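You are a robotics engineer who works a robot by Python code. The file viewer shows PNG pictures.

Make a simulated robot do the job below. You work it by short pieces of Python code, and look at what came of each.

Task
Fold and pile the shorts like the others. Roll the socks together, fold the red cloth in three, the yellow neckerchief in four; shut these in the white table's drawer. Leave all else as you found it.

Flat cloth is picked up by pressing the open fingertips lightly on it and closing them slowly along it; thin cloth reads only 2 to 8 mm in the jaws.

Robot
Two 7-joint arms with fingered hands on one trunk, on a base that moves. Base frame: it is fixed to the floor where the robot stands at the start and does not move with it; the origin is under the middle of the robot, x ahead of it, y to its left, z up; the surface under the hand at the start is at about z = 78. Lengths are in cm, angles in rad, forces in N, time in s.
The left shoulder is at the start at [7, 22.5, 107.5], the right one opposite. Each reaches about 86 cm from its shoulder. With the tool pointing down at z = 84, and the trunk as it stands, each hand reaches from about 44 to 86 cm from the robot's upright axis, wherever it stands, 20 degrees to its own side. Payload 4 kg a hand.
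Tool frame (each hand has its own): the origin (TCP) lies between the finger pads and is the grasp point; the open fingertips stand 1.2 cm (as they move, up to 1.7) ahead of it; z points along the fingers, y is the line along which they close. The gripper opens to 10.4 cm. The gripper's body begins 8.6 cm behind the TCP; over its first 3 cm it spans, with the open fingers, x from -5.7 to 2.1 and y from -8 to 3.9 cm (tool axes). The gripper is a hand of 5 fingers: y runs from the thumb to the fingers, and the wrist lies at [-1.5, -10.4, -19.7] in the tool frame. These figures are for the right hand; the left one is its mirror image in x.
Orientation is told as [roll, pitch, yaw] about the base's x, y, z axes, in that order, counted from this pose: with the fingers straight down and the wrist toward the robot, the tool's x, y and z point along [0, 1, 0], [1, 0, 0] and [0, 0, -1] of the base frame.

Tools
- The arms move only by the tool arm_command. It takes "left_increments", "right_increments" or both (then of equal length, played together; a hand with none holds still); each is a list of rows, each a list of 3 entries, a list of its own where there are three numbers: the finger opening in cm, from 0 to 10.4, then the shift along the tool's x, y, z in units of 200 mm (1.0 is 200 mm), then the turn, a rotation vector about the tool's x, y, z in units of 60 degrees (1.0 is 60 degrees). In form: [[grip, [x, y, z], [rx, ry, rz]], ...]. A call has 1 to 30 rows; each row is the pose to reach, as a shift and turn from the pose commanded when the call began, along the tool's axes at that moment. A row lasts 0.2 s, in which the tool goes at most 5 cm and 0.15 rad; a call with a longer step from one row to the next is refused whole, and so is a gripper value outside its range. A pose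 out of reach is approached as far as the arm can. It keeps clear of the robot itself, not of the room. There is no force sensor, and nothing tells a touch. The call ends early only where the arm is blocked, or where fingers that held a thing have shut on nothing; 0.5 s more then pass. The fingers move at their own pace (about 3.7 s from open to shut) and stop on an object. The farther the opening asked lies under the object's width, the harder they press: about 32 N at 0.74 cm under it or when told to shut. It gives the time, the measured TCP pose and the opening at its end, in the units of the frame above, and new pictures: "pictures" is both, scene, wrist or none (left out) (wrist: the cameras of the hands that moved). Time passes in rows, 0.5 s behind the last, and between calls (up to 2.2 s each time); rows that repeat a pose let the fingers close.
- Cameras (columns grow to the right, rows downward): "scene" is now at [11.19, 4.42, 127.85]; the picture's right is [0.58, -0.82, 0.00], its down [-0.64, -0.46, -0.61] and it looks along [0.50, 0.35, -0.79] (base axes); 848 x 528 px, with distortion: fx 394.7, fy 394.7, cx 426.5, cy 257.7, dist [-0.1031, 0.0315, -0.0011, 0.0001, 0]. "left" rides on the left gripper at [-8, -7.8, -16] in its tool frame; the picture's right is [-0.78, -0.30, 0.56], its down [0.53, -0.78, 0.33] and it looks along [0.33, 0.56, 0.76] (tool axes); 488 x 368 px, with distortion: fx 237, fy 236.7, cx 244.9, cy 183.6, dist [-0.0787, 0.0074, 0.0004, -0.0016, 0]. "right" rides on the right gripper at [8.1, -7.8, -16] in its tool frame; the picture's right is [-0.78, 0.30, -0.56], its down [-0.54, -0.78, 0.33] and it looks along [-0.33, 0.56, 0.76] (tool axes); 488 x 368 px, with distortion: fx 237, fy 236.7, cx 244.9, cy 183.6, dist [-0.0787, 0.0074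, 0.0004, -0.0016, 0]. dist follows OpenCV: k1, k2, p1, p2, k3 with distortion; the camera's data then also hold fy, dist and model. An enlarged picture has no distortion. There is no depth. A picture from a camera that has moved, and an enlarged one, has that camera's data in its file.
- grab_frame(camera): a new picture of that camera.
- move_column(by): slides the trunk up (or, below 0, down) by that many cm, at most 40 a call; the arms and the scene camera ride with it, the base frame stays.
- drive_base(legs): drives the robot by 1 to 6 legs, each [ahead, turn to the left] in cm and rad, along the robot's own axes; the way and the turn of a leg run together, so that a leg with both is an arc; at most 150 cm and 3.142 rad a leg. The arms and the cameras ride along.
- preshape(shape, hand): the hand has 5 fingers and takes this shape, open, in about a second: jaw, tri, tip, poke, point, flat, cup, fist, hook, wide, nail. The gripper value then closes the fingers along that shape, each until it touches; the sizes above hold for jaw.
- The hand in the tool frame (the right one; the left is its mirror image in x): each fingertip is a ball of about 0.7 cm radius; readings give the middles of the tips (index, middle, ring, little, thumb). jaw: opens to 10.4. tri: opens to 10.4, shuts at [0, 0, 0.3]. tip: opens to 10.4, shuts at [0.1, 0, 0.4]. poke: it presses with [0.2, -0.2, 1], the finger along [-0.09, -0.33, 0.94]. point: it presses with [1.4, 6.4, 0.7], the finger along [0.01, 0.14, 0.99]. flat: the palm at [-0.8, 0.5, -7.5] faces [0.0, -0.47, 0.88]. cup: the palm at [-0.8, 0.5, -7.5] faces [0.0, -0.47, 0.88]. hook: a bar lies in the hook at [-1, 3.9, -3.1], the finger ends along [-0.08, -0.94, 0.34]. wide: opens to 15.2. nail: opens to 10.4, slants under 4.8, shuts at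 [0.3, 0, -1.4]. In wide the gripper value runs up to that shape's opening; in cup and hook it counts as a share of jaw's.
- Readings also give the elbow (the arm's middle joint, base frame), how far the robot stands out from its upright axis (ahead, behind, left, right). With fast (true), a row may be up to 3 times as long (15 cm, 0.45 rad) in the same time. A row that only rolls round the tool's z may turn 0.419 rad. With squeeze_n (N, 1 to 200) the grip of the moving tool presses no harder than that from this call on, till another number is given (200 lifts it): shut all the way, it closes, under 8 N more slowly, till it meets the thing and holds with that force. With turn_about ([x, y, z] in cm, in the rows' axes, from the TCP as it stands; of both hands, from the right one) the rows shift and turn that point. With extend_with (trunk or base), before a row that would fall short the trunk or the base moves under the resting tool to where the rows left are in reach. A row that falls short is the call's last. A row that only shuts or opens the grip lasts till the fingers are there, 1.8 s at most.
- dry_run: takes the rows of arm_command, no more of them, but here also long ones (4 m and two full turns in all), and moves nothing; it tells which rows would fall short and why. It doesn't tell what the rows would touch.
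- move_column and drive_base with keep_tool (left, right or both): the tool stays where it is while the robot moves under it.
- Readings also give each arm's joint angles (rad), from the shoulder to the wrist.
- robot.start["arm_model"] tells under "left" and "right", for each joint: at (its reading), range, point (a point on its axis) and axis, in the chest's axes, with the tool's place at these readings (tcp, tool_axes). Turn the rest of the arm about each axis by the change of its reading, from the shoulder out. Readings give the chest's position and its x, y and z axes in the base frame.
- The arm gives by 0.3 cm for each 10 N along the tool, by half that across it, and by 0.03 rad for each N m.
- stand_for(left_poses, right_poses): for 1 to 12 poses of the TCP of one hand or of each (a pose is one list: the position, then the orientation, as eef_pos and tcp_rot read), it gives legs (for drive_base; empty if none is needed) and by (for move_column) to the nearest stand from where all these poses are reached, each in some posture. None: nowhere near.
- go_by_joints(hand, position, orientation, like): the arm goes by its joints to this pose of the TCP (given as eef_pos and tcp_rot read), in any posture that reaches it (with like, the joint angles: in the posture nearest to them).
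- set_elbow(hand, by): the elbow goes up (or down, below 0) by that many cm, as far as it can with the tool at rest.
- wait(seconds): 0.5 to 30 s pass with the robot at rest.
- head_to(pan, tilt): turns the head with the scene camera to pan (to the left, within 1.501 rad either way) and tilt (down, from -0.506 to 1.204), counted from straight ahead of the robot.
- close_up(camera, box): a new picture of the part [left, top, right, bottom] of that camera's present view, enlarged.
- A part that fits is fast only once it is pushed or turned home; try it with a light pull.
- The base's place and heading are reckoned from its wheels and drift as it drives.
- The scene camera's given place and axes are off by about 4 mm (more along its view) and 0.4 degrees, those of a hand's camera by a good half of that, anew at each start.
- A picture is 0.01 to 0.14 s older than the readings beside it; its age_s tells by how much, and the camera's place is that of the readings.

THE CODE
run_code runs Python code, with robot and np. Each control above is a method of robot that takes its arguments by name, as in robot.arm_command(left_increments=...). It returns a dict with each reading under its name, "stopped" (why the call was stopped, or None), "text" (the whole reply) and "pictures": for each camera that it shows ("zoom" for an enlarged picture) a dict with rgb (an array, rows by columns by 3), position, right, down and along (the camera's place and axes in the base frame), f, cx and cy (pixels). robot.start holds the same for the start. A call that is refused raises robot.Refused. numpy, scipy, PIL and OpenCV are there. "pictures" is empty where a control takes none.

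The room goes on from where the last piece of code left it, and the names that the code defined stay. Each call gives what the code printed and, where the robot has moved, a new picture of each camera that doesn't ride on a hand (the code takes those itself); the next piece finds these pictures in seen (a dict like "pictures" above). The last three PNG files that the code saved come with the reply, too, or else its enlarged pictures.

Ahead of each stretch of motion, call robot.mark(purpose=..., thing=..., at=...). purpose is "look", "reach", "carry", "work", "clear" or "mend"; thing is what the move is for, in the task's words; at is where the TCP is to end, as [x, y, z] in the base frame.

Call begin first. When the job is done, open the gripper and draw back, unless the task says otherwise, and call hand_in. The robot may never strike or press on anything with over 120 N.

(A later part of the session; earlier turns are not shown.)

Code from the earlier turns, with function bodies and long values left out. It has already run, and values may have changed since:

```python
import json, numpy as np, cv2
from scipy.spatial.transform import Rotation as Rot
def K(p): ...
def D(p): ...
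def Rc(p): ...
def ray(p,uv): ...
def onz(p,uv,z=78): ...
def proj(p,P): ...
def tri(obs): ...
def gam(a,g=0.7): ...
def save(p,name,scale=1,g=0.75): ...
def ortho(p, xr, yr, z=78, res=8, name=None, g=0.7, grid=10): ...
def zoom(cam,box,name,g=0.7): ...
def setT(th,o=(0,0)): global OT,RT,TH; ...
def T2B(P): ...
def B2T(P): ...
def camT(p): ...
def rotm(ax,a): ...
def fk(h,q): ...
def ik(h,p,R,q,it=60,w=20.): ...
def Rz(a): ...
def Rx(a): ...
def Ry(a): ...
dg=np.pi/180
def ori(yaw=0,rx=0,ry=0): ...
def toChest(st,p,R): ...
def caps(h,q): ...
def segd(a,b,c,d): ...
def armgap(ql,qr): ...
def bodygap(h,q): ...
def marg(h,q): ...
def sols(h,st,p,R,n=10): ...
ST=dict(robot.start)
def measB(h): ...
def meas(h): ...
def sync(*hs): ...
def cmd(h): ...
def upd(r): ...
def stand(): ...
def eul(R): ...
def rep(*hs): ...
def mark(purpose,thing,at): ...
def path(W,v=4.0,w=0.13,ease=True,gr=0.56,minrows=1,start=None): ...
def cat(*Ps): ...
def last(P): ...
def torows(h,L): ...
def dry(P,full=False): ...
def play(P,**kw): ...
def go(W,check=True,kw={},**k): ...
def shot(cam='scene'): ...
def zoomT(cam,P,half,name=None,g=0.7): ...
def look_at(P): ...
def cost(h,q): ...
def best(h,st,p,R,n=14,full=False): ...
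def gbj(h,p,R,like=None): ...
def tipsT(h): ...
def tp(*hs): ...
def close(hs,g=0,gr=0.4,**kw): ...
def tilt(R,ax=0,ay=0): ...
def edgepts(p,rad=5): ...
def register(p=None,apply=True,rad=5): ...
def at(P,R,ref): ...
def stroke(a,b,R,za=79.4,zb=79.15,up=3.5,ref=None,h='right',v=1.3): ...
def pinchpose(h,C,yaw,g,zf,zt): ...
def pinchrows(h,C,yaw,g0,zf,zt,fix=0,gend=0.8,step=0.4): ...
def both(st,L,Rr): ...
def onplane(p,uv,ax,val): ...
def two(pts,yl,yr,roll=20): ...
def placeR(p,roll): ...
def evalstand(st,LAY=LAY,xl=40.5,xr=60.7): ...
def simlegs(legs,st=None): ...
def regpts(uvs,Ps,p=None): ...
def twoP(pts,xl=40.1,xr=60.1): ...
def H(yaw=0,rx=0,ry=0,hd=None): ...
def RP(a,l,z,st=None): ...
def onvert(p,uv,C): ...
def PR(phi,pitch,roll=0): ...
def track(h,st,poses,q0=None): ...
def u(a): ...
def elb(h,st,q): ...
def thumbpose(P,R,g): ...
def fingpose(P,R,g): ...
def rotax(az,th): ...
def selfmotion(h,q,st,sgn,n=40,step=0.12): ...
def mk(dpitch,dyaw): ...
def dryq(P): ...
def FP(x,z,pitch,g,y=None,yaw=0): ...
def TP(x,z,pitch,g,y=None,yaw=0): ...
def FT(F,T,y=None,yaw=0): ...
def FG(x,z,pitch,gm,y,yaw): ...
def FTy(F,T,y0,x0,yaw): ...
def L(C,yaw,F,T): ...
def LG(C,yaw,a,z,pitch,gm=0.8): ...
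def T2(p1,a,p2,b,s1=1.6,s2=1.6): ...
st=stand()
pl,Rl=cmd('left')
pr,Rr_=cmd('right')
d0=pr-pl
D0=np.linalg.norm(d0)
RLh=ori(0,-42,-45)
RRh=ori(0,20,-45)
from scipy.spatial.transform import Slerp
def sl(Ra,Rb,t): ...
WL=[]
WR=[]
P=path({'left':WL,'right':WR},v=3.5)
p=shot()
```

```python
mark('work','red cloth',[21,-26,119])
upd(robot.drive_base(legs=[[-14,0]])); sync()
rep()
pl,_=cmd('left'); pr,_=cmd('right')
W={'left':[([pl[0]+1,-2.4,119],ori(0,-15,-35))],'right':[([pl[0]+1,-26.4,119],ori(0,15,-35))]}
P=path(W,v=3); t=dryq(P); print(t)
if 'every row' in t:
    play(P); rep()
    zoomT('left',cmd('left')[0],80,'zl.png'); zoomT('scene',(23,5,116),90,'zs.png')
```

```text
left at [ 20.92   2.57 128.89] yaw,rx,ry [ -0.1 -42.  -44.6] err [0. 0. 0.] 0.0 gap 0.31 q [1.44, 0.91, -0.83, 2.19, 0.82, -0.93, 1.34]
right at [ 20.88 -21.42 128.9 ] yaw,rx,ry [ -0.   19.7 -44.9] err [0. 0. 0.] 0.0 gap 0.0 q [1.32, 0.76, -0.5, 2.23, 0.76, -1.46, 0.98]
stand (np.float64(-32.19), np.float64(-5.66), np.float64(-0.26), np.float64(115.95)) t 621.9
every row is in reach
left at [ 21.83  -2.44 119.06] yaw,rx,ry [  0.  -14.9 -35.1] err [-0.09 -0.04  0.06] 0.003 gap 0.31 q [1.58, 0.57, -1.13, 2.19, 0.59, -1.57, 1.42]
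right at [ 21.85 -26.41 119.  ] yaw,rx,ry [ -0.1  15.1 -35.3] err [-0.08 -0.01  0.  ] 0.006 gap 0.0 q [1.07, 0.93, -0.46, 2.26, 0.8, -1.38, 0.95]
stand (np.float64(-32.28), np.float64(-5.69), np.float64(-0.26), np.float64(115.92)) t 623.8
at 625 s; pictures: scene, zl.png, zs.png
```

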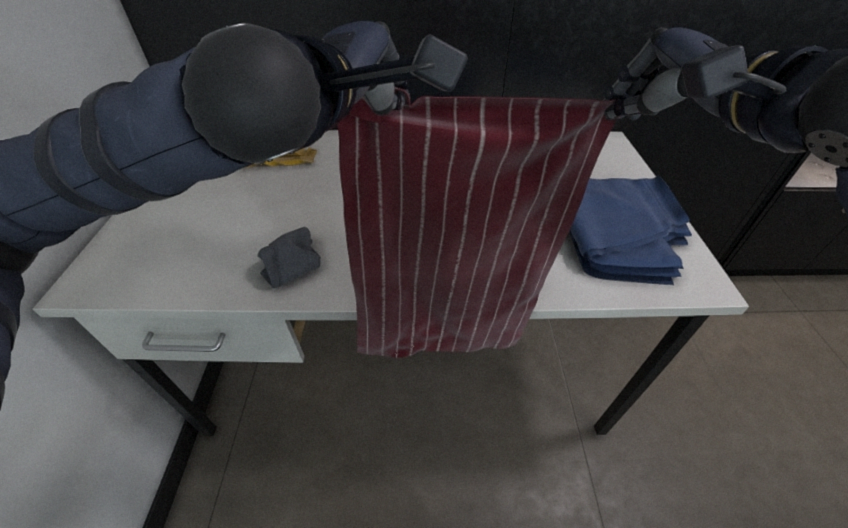

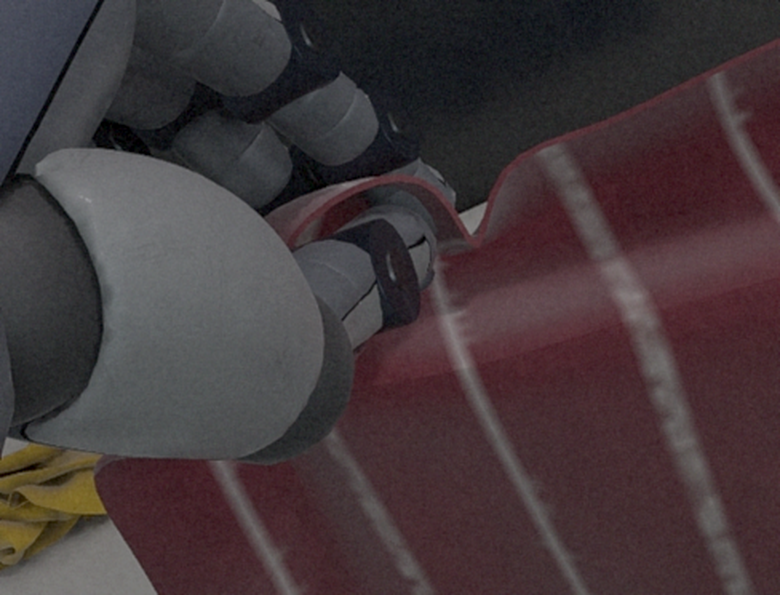

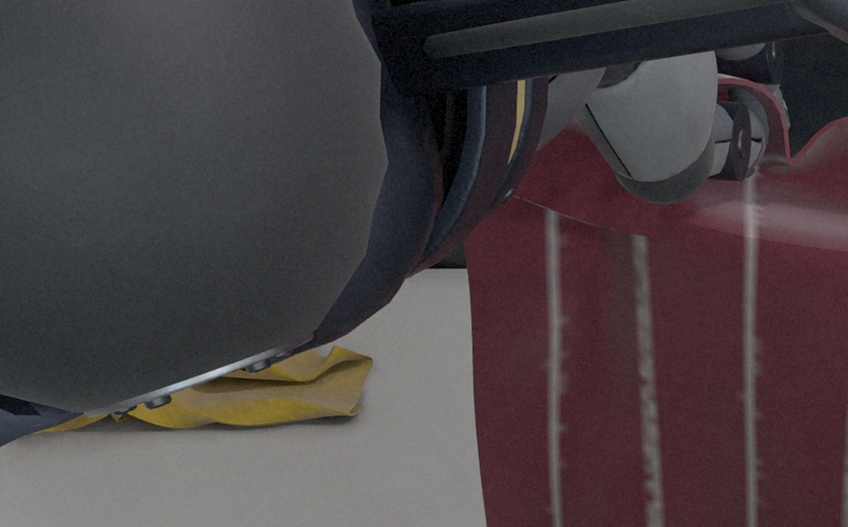

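```python
mark('work','red cloth',[52,-26.4,103])
upd(robot.drive_base(legs=[[11.5,0]])); sync()
def two2(pts,yl=-2.4,yr=-26.4,rl=15,rr=15): return {'left':[([x,yl,z],ori(0,-rl,p)) for x,z,p in pts],'right':[([x,yr,z],ori(0,rr,p)) for x,z,p in pts]}
P=path(two2([(43,111,-20),(50,103,-5)]),v=2.5); t=dryq(P); print(t)
if 'every row' in t:
    play(P)
raw=robot.grab_frame(camera='scene')['pictures']['scene']; register(camT(raw),rad=2)
rep()
p=shot(); zs=zoomT('scene',(27,-11,77),130,'zs.png'); ortho(p,(10,70),(-40,20),78,10,'o.png'); save(shot('left'),'l.png',1.6)
```

```text
every row is in reach
reg dX,dY,deg [ 0.3  -1.02] 0.6 {'near': (29, -0.17), 'far': (21, 0.48), 'right': (32, 0.03), 'left': (0, 9.0)}
left at [ 50.17  -2.7  103.08] yaw,rx,ry [  0.7 -15.   -5.2] err [-0.1  -0.03  0.08] 0.001 gap 0.31 q [1.44, 0.35, -1.2, 1.3, 0.92, -1.2, 1.0]
right at [ 50.42 -26.61 103.13] yaw,rx,ry [ 0.8 15.3 -5.1] err [-0.1   0.06  0.13] 0.006 gap 0.0 q [1.18, 0.56, -0.71, 1.36, 0.9, -1.32, 0.56]
stand (np.float64(-20.63), np.float64(-6.69), np.float64(0.33), np.float64(115.96)) t 629.7
at 630 s; pictures: scene, zs.png, o.png, l.png
```

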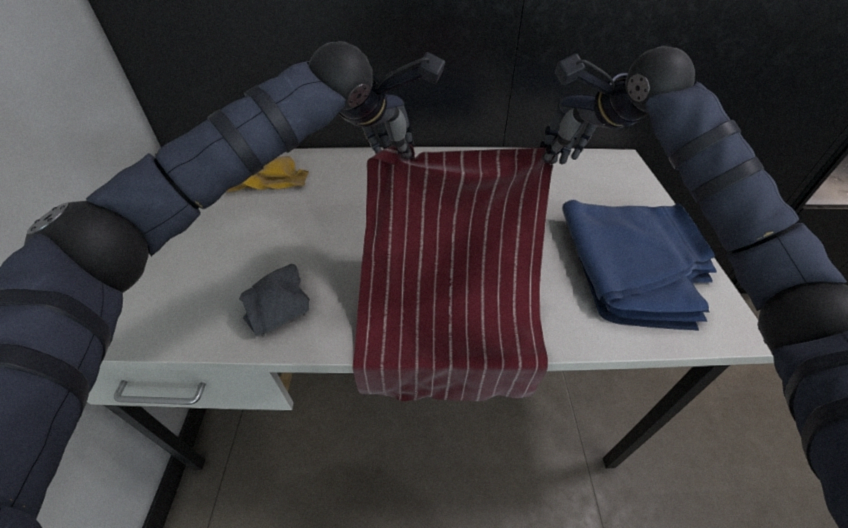

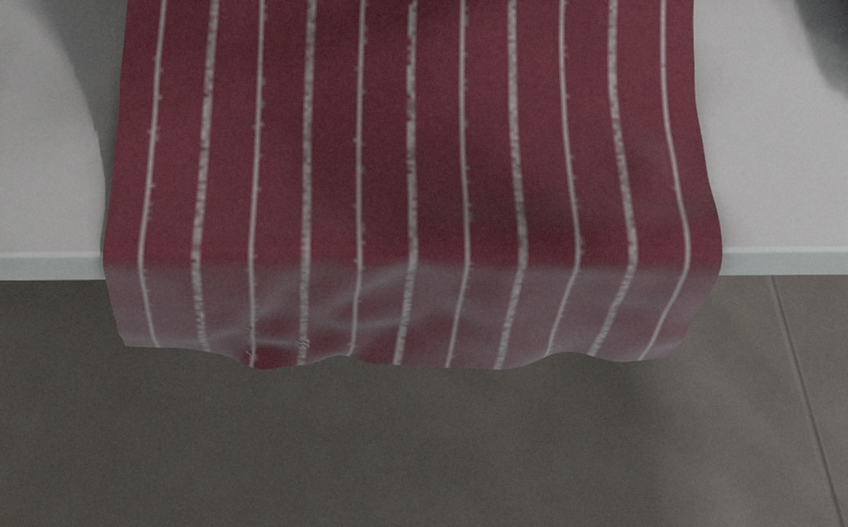

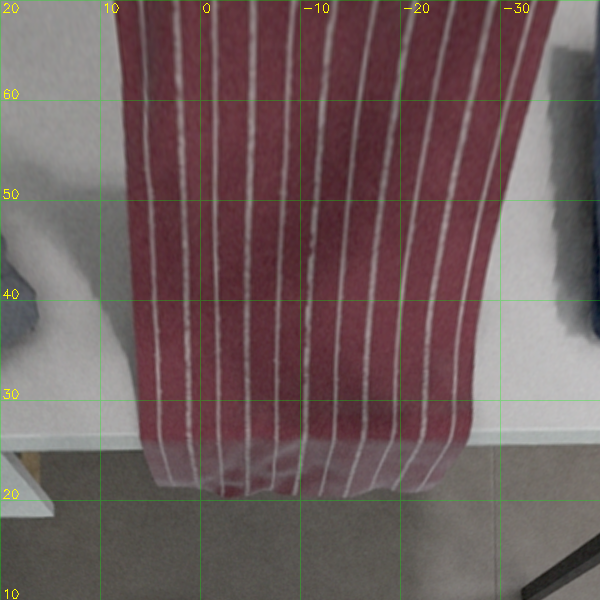

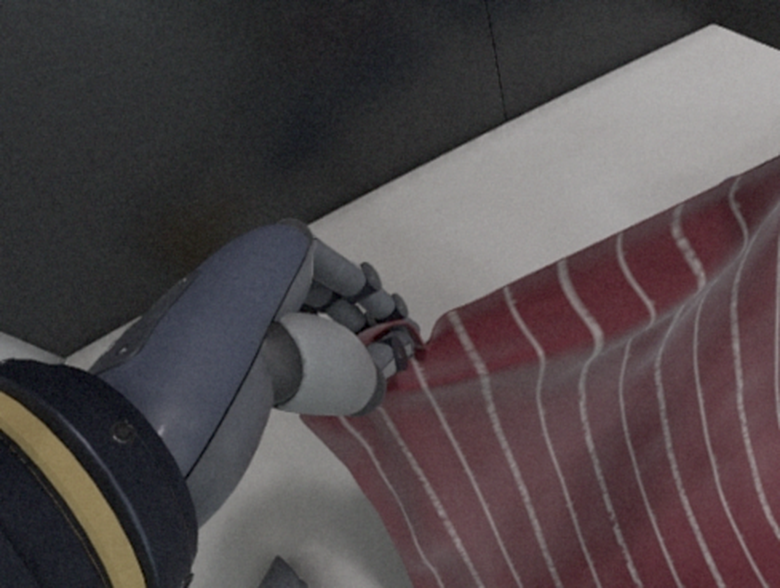

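```python
def setstand(x,y,h):
    c=np.array(ST['chest position'],float); a=np.array(ST['chest axes'][0]); th=np.arctan2(a[1],a[0])-h*dg
    setT(th,(np.r_[c[:2],0]-Rz(th)@np.array([x,y,0]))[:2])
setstand(-20.93,-5.67,-0.27); print(stand(),cmd('left')[0],cmd('right')[0])
P=path(two2([(56.5,105,0)]),v=1.5); t=dryq(P); print(t)
mark('work','red cloth',[56.5,-26.4,105])
if 'every row' in t: play(P)
p=shot(); zs=zoomT('scene',(27,-11,77),130,'zs.png'); ortho(zs,(14,44),(-32,12),78,18,'o.png',grid=5); print(p['position'])
zoomT('right',(56,0,103),60,'zr.png');
```

```text
(np.float64(-20.93), np.float64(-5.67), np.float64(-0.27), np.float64(115.96)) [ 50.00132355  -2.38571705 103.        ] [ 50.00496975 -26.38571677 103.        ]
every row is in reach
[ -7.66988715  -5.71367183 137.3       ]
at 633 s; pictures: scene, zs.png, o.png, zr.png
```

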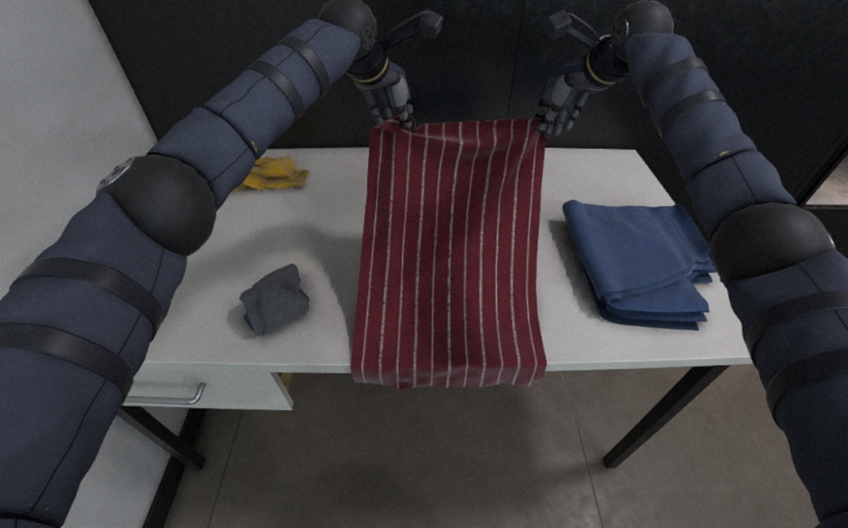

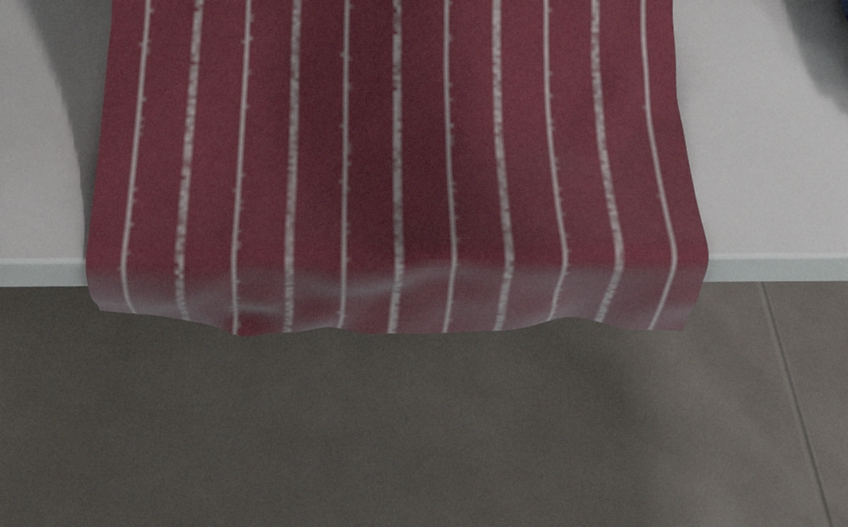

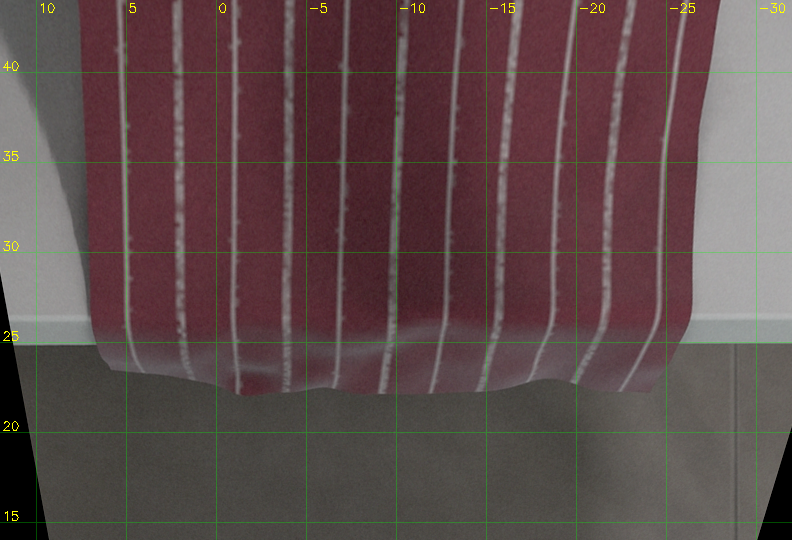

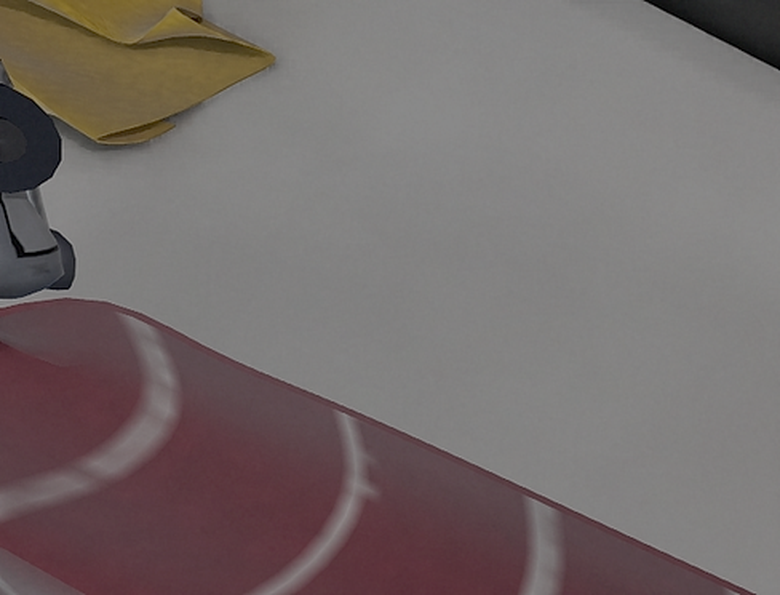

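```python
P=path(two2([(57,97,-3),(54,92,-8),(48.3,89,-16),(43.8,85.3,-24),(42.2,82,-28)]),v=2.2); t=dryq(P); print(t)
mark('work','red cloth',[42.2,-26.4,82])
if 'every row' in t: play(P)
rep()
p=shot(); ortho(p,(14,66),(-36,16),78.5,14,'o.png',grid=5)
zoomT('left',(42,1,81),90,'zl.png');zoomT('right',(42,-22,81),110,'zr.png');
```

```text
every row is in reach
left at [42.01 -2.44 82.1 ] yaw,rx,ry [  0.1 -15.1 -28.2] err [-0.19 -0.04  0.1 ] 0.004 gap 0.31 q [0.85, 0.51, -1.32, 1.68, -0.16, -0.92, 1.58]
right at [ 42.07 -26.42  82.11] yaw,rx,ry [  0.1  14.8 -28. ] err [-0.13 -0.02  0.11] 0.004 gap 0.0 q [0.38, 0.69, -0.6, 1.74, 0.2, -0.6, 0.88]
stand (np.float64(-20.93), np.float64(-5.67), np.float64(-0.28), np.float64(115.93)) t 638.3
at 638 s; pictures: scene, o.png, zl.png, zr.png
```

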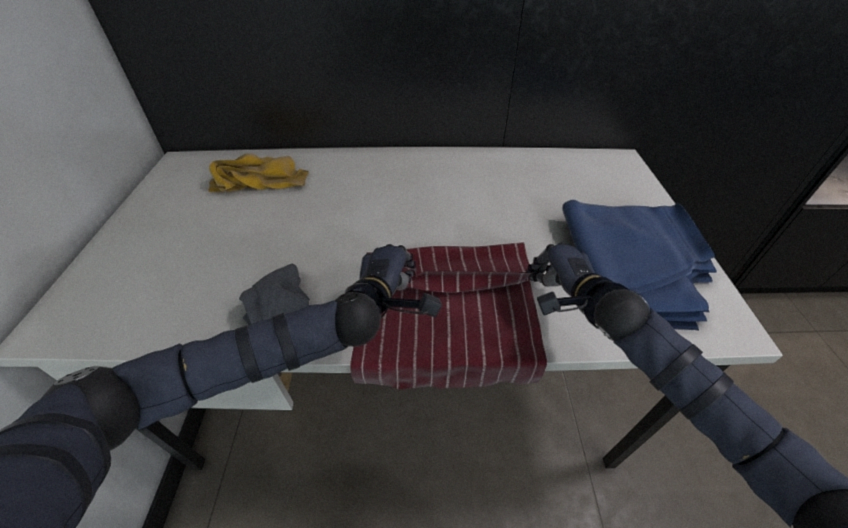

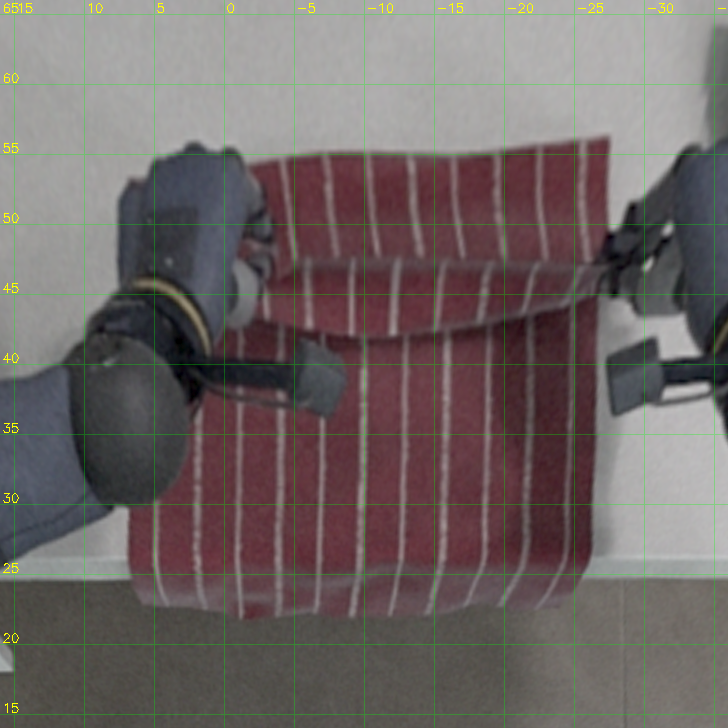

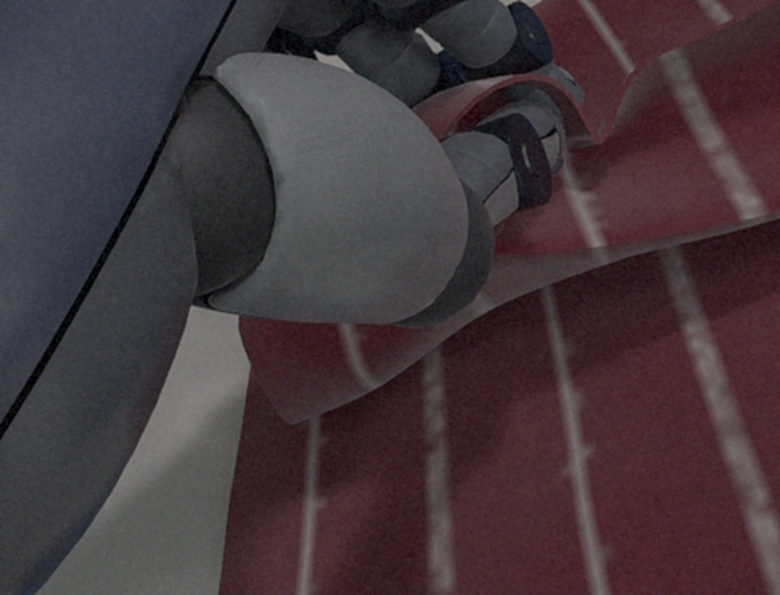

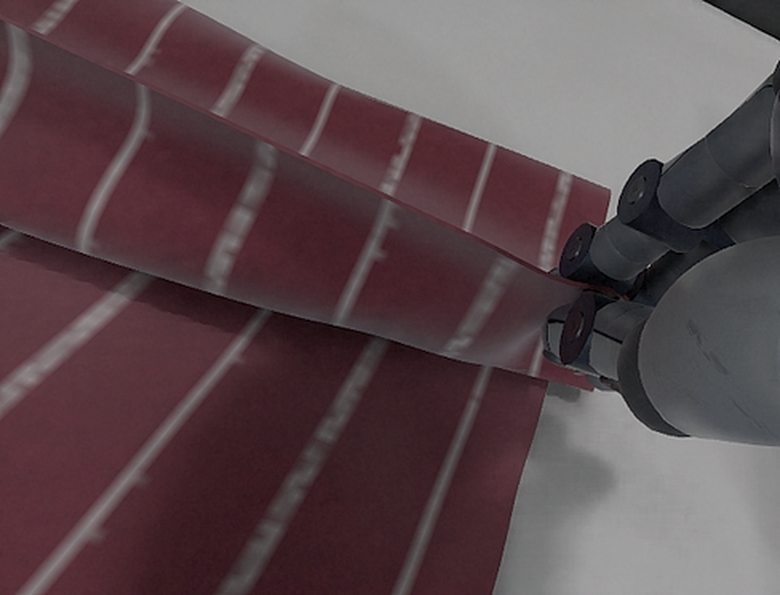

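```python
P1=path(two2([(39.9,81.0,-48)]),v=1.5)
W=two2([(39.6,81.3,-50),(35.5,82.5,-56),(27,85,-68)]); 
for h in W: W[h]=[(*W[h][0],2.2),(*W[h][1],3.0),(*W[h][2],4.5)]
P2=path(W,v=2.5,start=last(P1)); t=dryq(cat(P1,P2)); print(t)
if 'every row' in t:
    mark('work','red cloth',[39.9,-26.4,81]); play(P1)
    mark('clear','red cloth',[27,-26.4,85]); play(P2)
rep()
p=shot(); zs=zoomT('scene',(40,-10,78),150,'zs.png'); ortho(zs,(14,66),(-36,16),78.5,14,'o.png',grid=5)
save(shot('left'),'l.png',1.6)
```

```text
every row is in reach
left at [26.85 -2.37 85.15] yaw,rx,ry [ -0.  -15.  -68.2] err [-0.15  0.03  0.15] 0.003 gap 4.33 q [0.43, 0.59, -1.45, 1.89, -1.44, -1.22, 1.99]
right at [ 26.88 -26.41  85.12] yaw,rx,ry [  0.3  14.8 -67.8] err [-0.12 -0.01  0.12] 0.006 gap 4.41 q [-0.41, 0.14, 0.05, 1.96, -0.48, 0.36, 0.74]
stand (np.float64(-20.96), np.float64(-5.66), np.float64(-0.28), np.float64(115.89)) t 642.8
at 643 s; pictures: scene, zs.png, o.png, l.png
```

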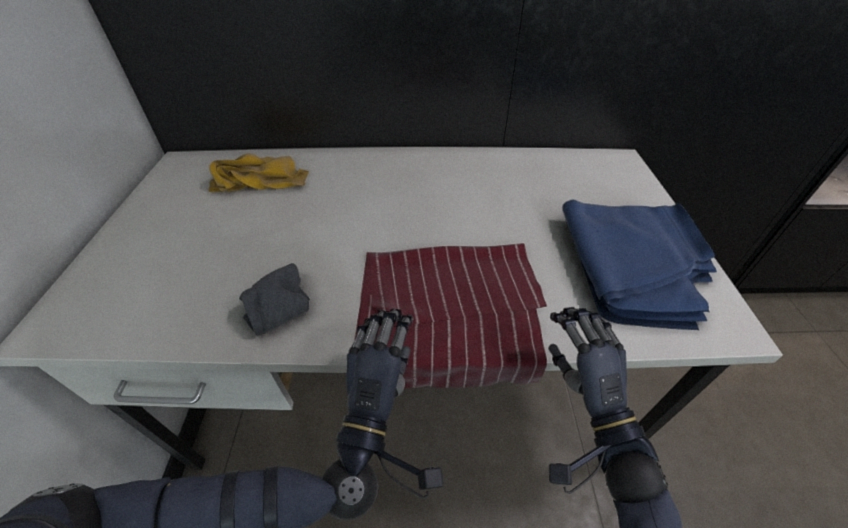

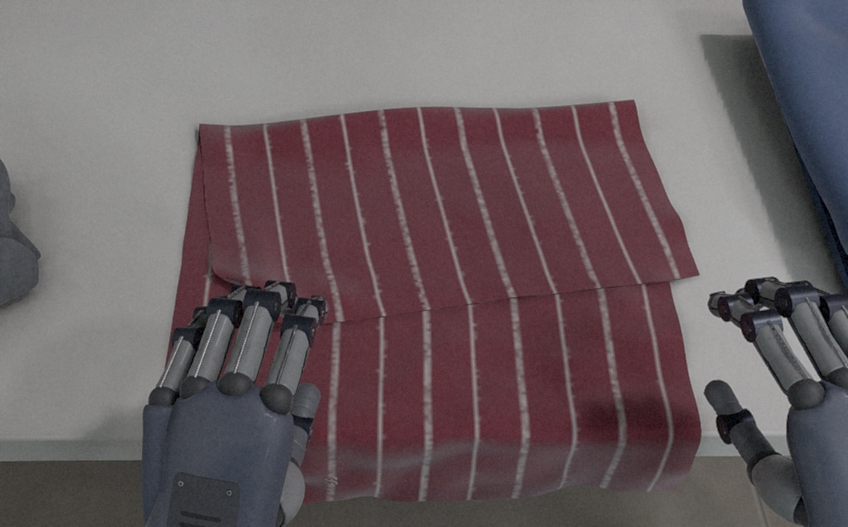

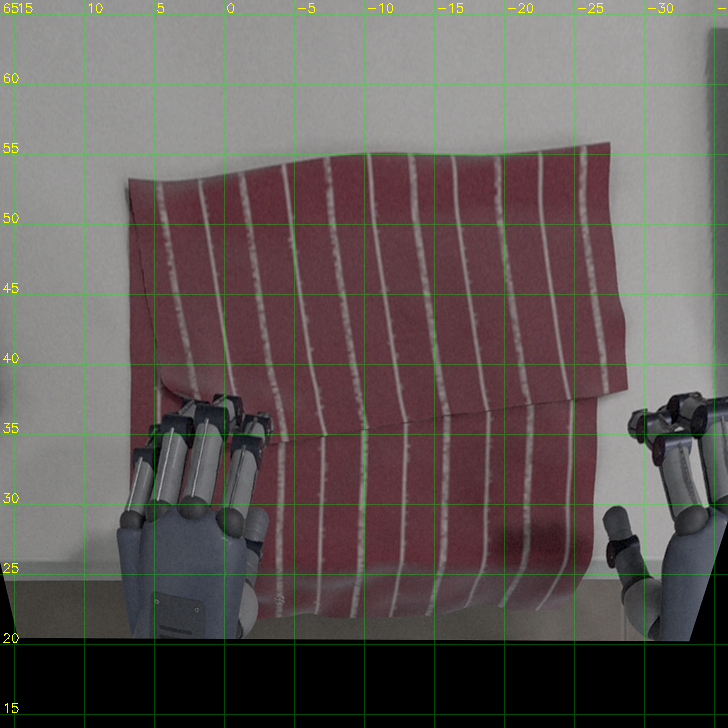

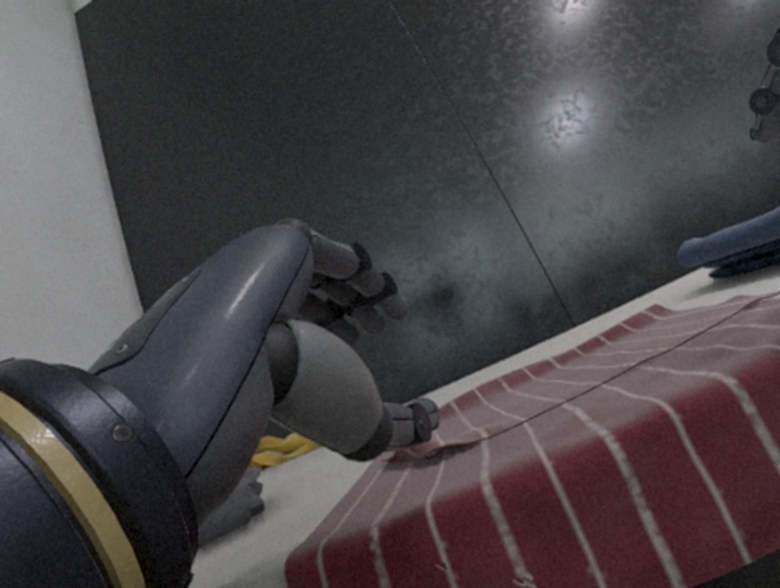

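```python
zl=zoomT('left',(36,0,79),45,'zl.png'); zs=zoomT('scene',(38,1,79),45,'zs.png'); save(shot('right'),'r.png',1.6)
```

```text
at 643 s; pictures: zl.png, zs.png, r.png
```

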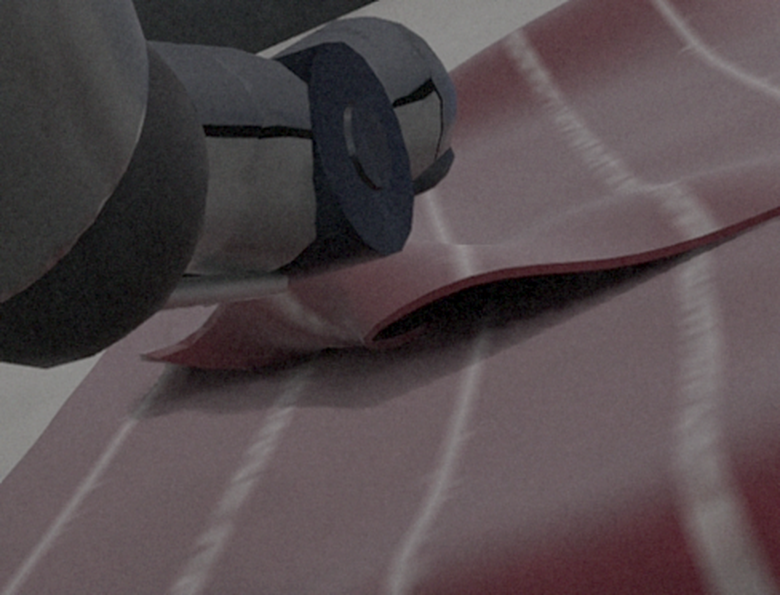

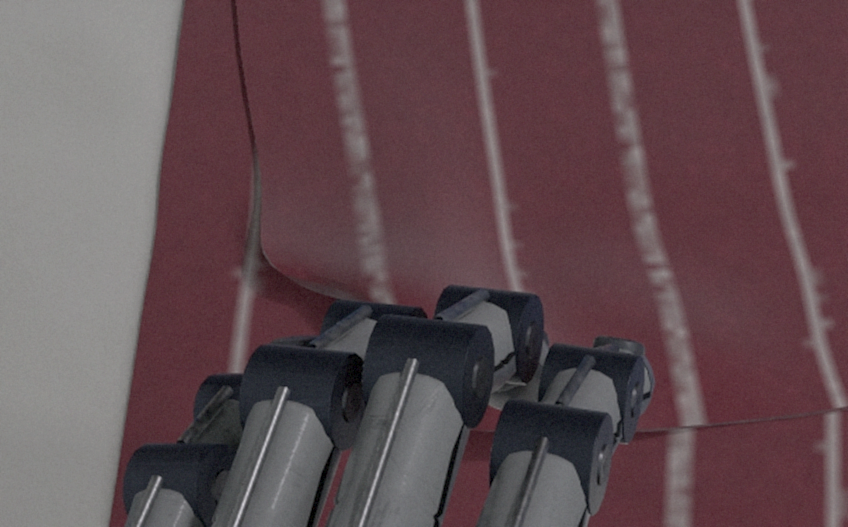

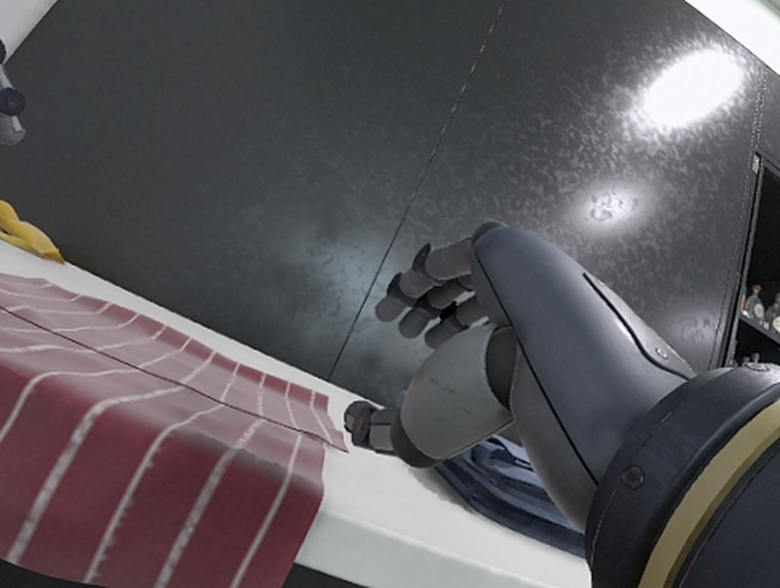

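```python
print('hem s3',T2(zl,(690,243),zs,(688,428)if 0 else (688,428),1.6,1))
print('base s4',T2(zl,(700,330),zs,(681,500),1.6,1))
for uv in [(470,273),(560,268),(370,340),(145,357)]:
    print(uv,[onplane(zl,[np.array(uv)/1.6],0,x)[0].tolist() for x in (34,35)])
print('base stripe3',onz(zl,[np.array((485,325))/1.6],78.2), onz(zl,[np.array((415,550))/1.6],78.2))
print('hem on scene',onz(zs,[(500,432),(620,431),(688,428)],79),onz(zs,[(263,255)],79), onz(zs,[(510,285),(520,400)],79))
```

```text
hem s3 (array([34.43, -4.19, 78.48]), [0.06, 0.06])
base s4 (array([33.2 , -4.01, 77.83]), [0.11, 0.11])
(470, 273) [[34.0, -1.5, 79.23], [35.0, -1.33, 79.03]]
(560, 268) [[34.0, -2.57, 78.88], [35.0, -2.44, 78.67]]
(370, 340) [[34.0, 0.01, 78.95], [35.0, 0.24, 78.75]]
(145, 357) [[34.0, 2.82, 79.8], [35.0, 3.16, 79.63]]
base stripe3 [35.81098457 -1.10033015 78.2       ] [28.37097055 -0.85511254 78.2       ]
hem on scene [[33.98865673 -0.64192617 79.        ]
 [34.00031385 -2.9536827  79.        ]
 [34.06386386 -4.26349898 79.        ]] [38.32950223  4.33086214 79.        ] [[37.54655939 -0.67013498 79.        ]
 [34.74033265 -0.99394233 79.        ]]
at 643 s; pictures: none, as the robot has not moved
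```

```python
Rm=ori(0,-10,-48)
P1=path({'left':[thumbpose([29.5,-1.6,80.8],Rm,3.4),thumbpose([32.6,-1.5,79.02],Rm,3.0)]},v=2.5)
P2=path({'left':[thumbpose([36.2,-1.5,79.0],Rm,2.8),thumbpose([37.2,-1.3,80.2],Rm,2.4),thumbpose([37.8,-0.6,82.5],Rm,1.8)]},v=1.2,start=last(P1))
P=cat(P1,P2); t=dryq(P); print(t)
mark('mend','red cloth',P['left'][-1][0])
if 'every row' in t: play(P)
rep('left'); print(tipsT('left').round(1))
zl=zoomT('left',(37,1,81),80,'zl.png'); zs=zoomT('scene',(40,-8,79),140,'zs.png')
```

```text
every row is in reach
left at [38.57 -0.56 83.97] yaw,rx,ry [  0.  -10.3 -48. ] err [-0.12 -0.01  0.05] 0.005 gap 1.72 q [0.61, 0.54, -1.25, 1.8, -0.77, -1.01, 1.71]
stand (np.float64(-20.93), np.float64(-5.68), np.float64(-0.27), np.float64(115.91)) t 646.3
[[39.7 -1.2 84.9]
 [40.   0.5 84.7]
 [40.   2.1 84.8]
 [39.6  3.9 85.6]
 [37.7 -0.6 82.8]]
at 646 s; pictures: scene, zl.png, zs.png
```

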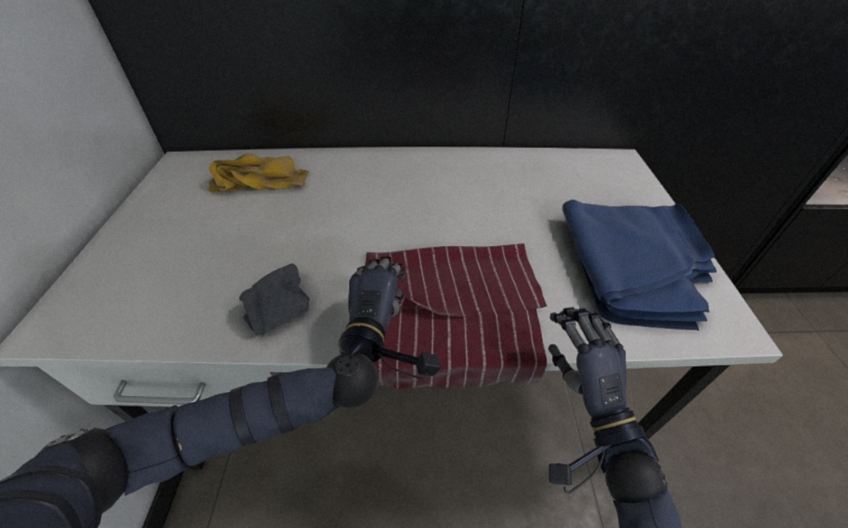

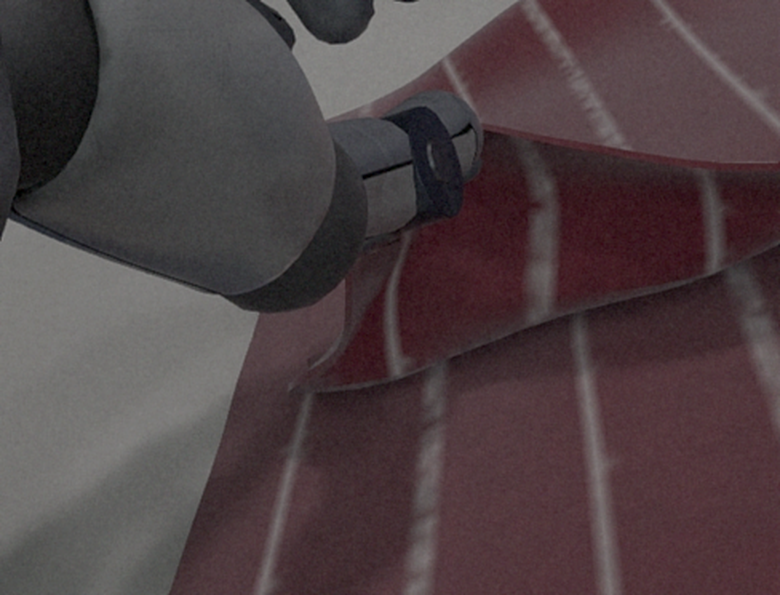

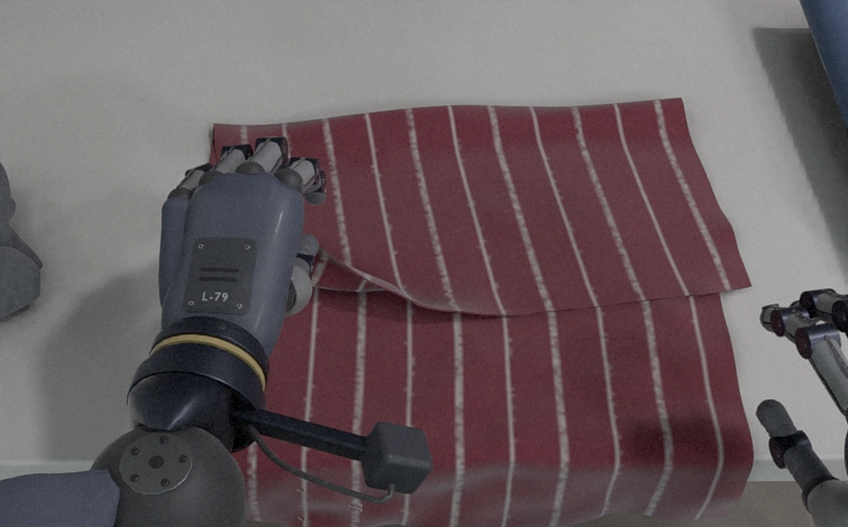

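```python
Rm=ori(0,-5,-18)
P1=path({'left':[thumbpose([37.5,-0.2,81.6],ori(0,-8,-35),2.4),thumbpose([37.1,0.2,80.2],Rm,2.2)]},v=1.0)
pe=thumbpose([37.3,0.2,80.2],Rm,0.4)
P2=path({'left':[(pe[0],Rm,0)]},gr=0.5,ease=False,start=last(P1)); P=cat(P1,P2); P['left']+=[P['left'][-1]]*3
mark('mend','red cloth',pe[0]); play(P); rep('left'); print(tipsT('left').round(1))
zl=zoomT('left',(37,1,81),80,'zl.png'); zr=zoomT('right',(37,0,81),60,'zr.png')
```

```text
left at [38.04  0.26 80.91] yaw,rx,ry [  0.1  -4.8 -18.1] err [-0.07  0.03  0.13] 0.004 gap 0.0 q [0.8, 0.51, -1.23, 1.8, 0.03, -1.2, 1.32]
stand (np.float64(-20.93), np.float64(-5.67), np.float64(-0.27), np.float64(115.93)) t 650.0
[[38.1 -0.7 80.6]
 [38.3  1.  80.4]
 [38.1  3.1 80.7]
 [38.   4.5 81.8]
 [37.9  0.2 80.4]]
at 651 s; pictures: scene, zl.png, zr.png
```

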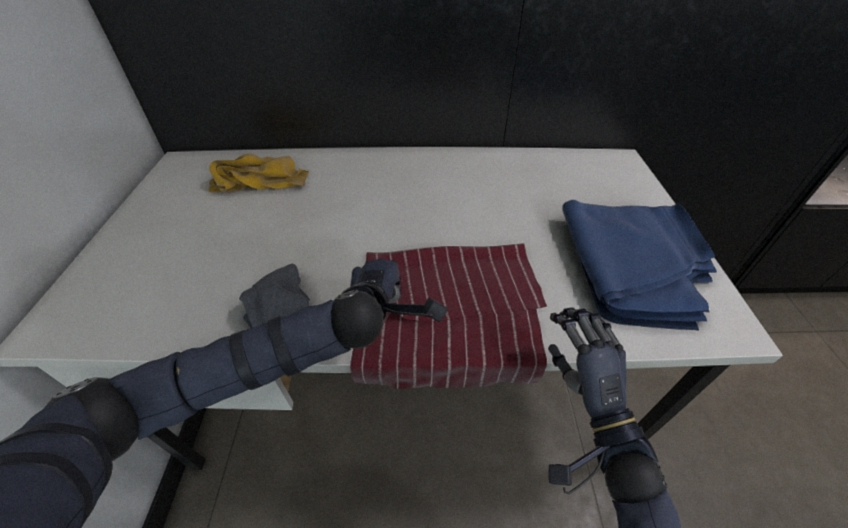

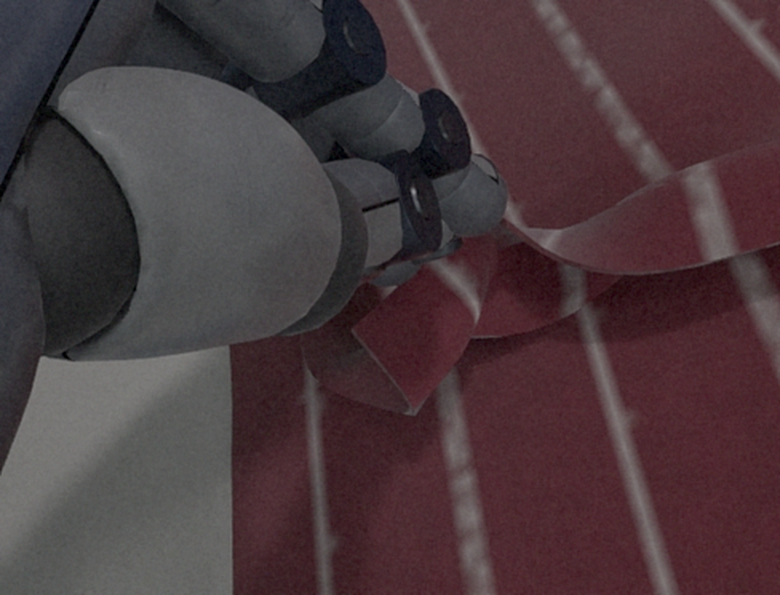

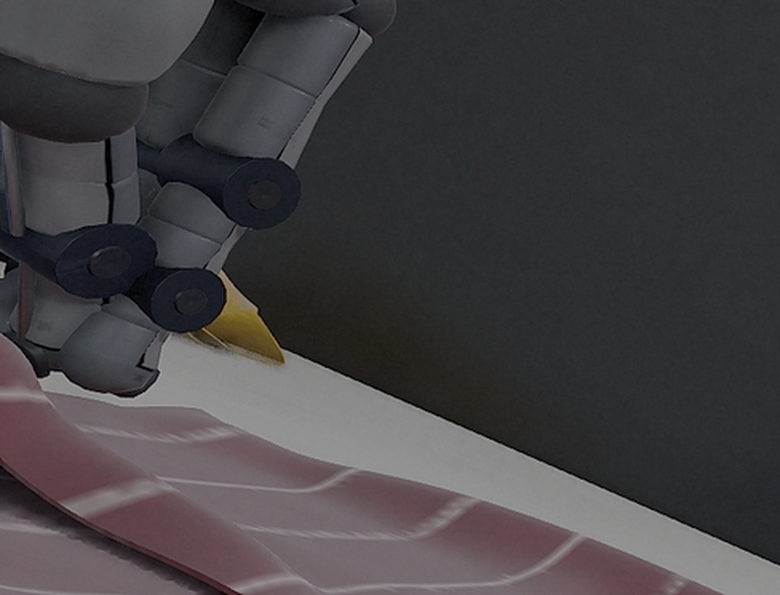

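```python
P=path({'left':[([38.3,0.5,83.5],ori(0,-5,-18),1.0),([38.5,1.5,85.5],ori(0,-5,-18),4.5)]},v=2)
mark('mend','red cloth',P['left'][-1][0]); play(P); rep('left')
zl=zoomT('left',(36,1,79),70,'zl.png'); zr=zoomT('right',(35,0,79),60,'zr.png'); zs=zoomT('scene',(38,-4,79),80,'zs.png')
```

```text
left at [38.37  1.47 85.59] yaw,rx,ry [  0.1  -4.9 -18.1] err [-0.13 -0.03  0.09] 0.003 gap 4.37 q [0.87, 0.55, -1.19, 1.88, 0.13, -1.27, 1.27]
stand (np.float64(-20.93), np.float64(-5.67), np.float64(-0.27), np.float64(115.97)) t 653.6
at 654 s; pictures: scene, zl.png, zr.png, zs.png
```

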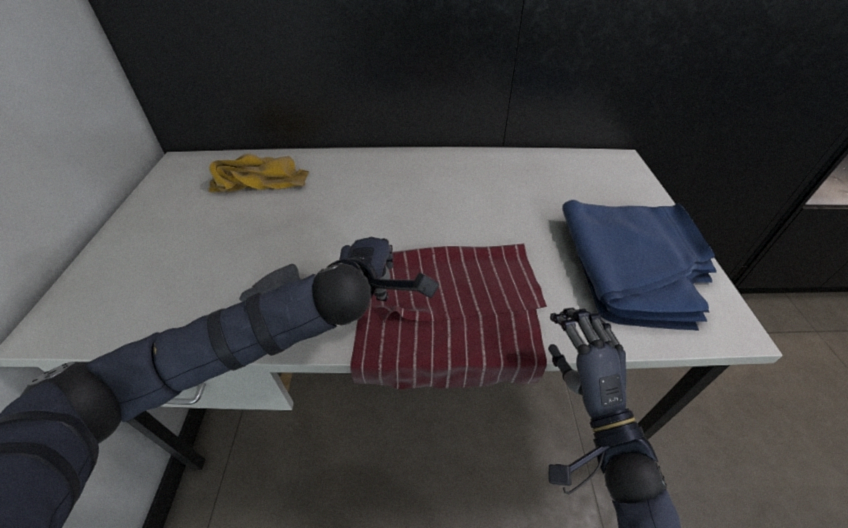

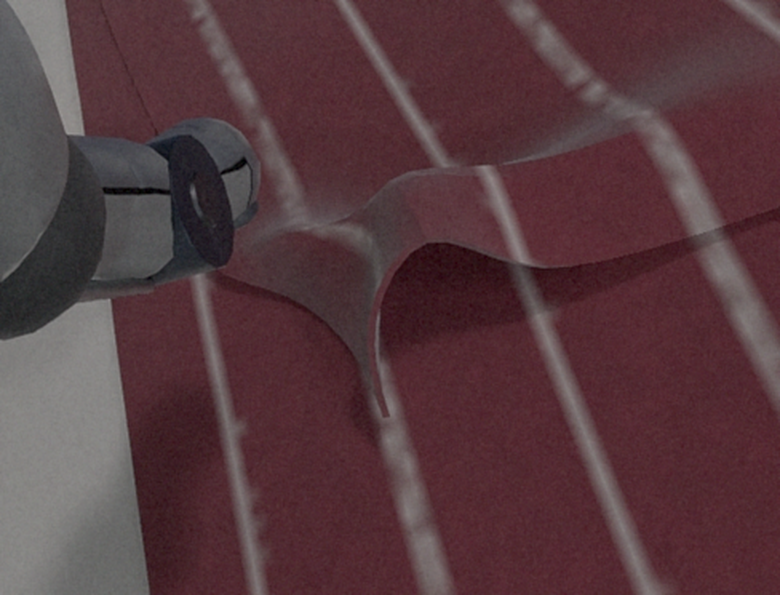

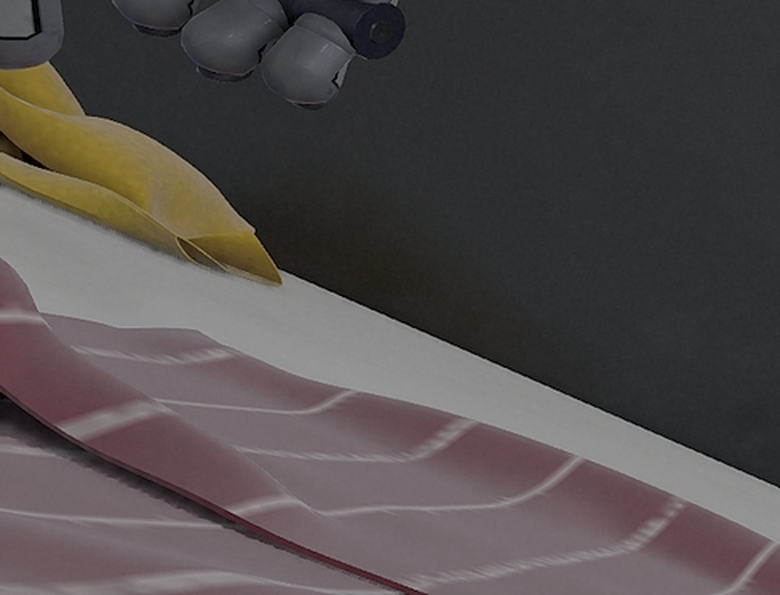

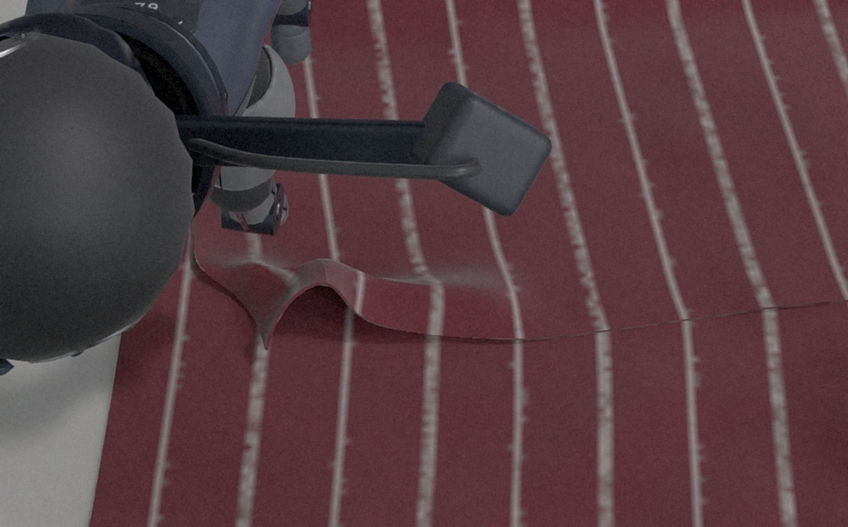

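```python
for nm,a,b in [('arch',(435,243),(326,286)),('tip',(386,416),(266,350)),('s2',(522,263),(358,313)),('s2 ridge',(487,168),(361,274)),('s3',(705,235),(434,335)),('s3 ridge',(645,120),(437,284)),('ridge',(405,176),(322,260)),('s1 kink',(295,222),(256,260)),('s1 end',(376,300),(293,298))]:
    print(nm,T2(zl,a,zs,b,1.6,1))
```

```text
arch (array([35.25, -0.63, 81.17]), [0.1, 0.1])
tip (array([33.98,  1.48, 79.33]), [0.06, 0.06])
s2 (array([34.78, -1.64, 80.37]), [0.02, 0.02])
s2 ridge (array([36.35, -1.71, 80.46]), [0.05, 0.05])
s3 (array([34.49, -4.17, 79.53]), [0.03, 0.03])
s3 ridge (array([35.96, -4.26, 80.44]), [0.03, 0.03])
ridge (array([36.85, -0.38, 80.52]), [0.12, 0.12])
s1 kink (array([37.54,  2.02, 79.59]), [0.15, 0.15])
s1 end (array([34.82,  0.5 , 81.12]), [0.06, 0.06])
at 654 s; pictures: none, as the robot has not moved
```

```python
Rm=ori(0,-4,-55)
P1=path({'left':[thumbpose([32.8,0.2,83.0],ori(0,-5,-32),4.0),thumbpose([31.8,-0.6,80.2],ori(0,-4,-50),3.4),thumbpose([33.5,-0.7,79.3],Rm,3.2)]},v=2.2)
P2=path({'left':[thumbpose([36.6,-0.7,79.25],Rm,2.6)]},v=1.2,start=last(P1))
pe=thumbpose([36.7,-0.7,79.4],Rm,0.4)
P3=path({'left':[(pe[0],Rm,0)]},gr=0.5,ease=False,start=last(P2)); P=cat(P1,P2,P3); P['left']+=[P['left'][-1]]*3
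t=dryq(P); print(t)
mark('mend','red cloth',pe[0])
if 'every row' in t: play(P)
rep('left'); print(tipsT('left').round(1))
zl=zoomT('left',(36,0,80),70,'zl.png'); zr=zoomT('right',(35,0,79),60,'zr.png')
```

```text
every row is in reach
left at [36.83 -0.69 80.39] yaw,rx,ry [  0.   -4.1 -54.9] err [-0.17 -0.01  0.04] 0.003 gap 0.0 q [0.59, 0.47, -1.4, 1.67, -1.02, -1.18, 1.85]
stand (np.float64(-20.93), np.float64(-5.67), np.float64(-0.27), np.float64(115.93)) t 658.4
[[37.3 -1.3 80.3]
 [37.4  0.3 80.4]
 [37.   2.  80.3]
 [36.1  3.7 81.1]
 [36.8 -0.8 79.9]]
at 659 s; pictures: scene, zl.png, zr.png
```

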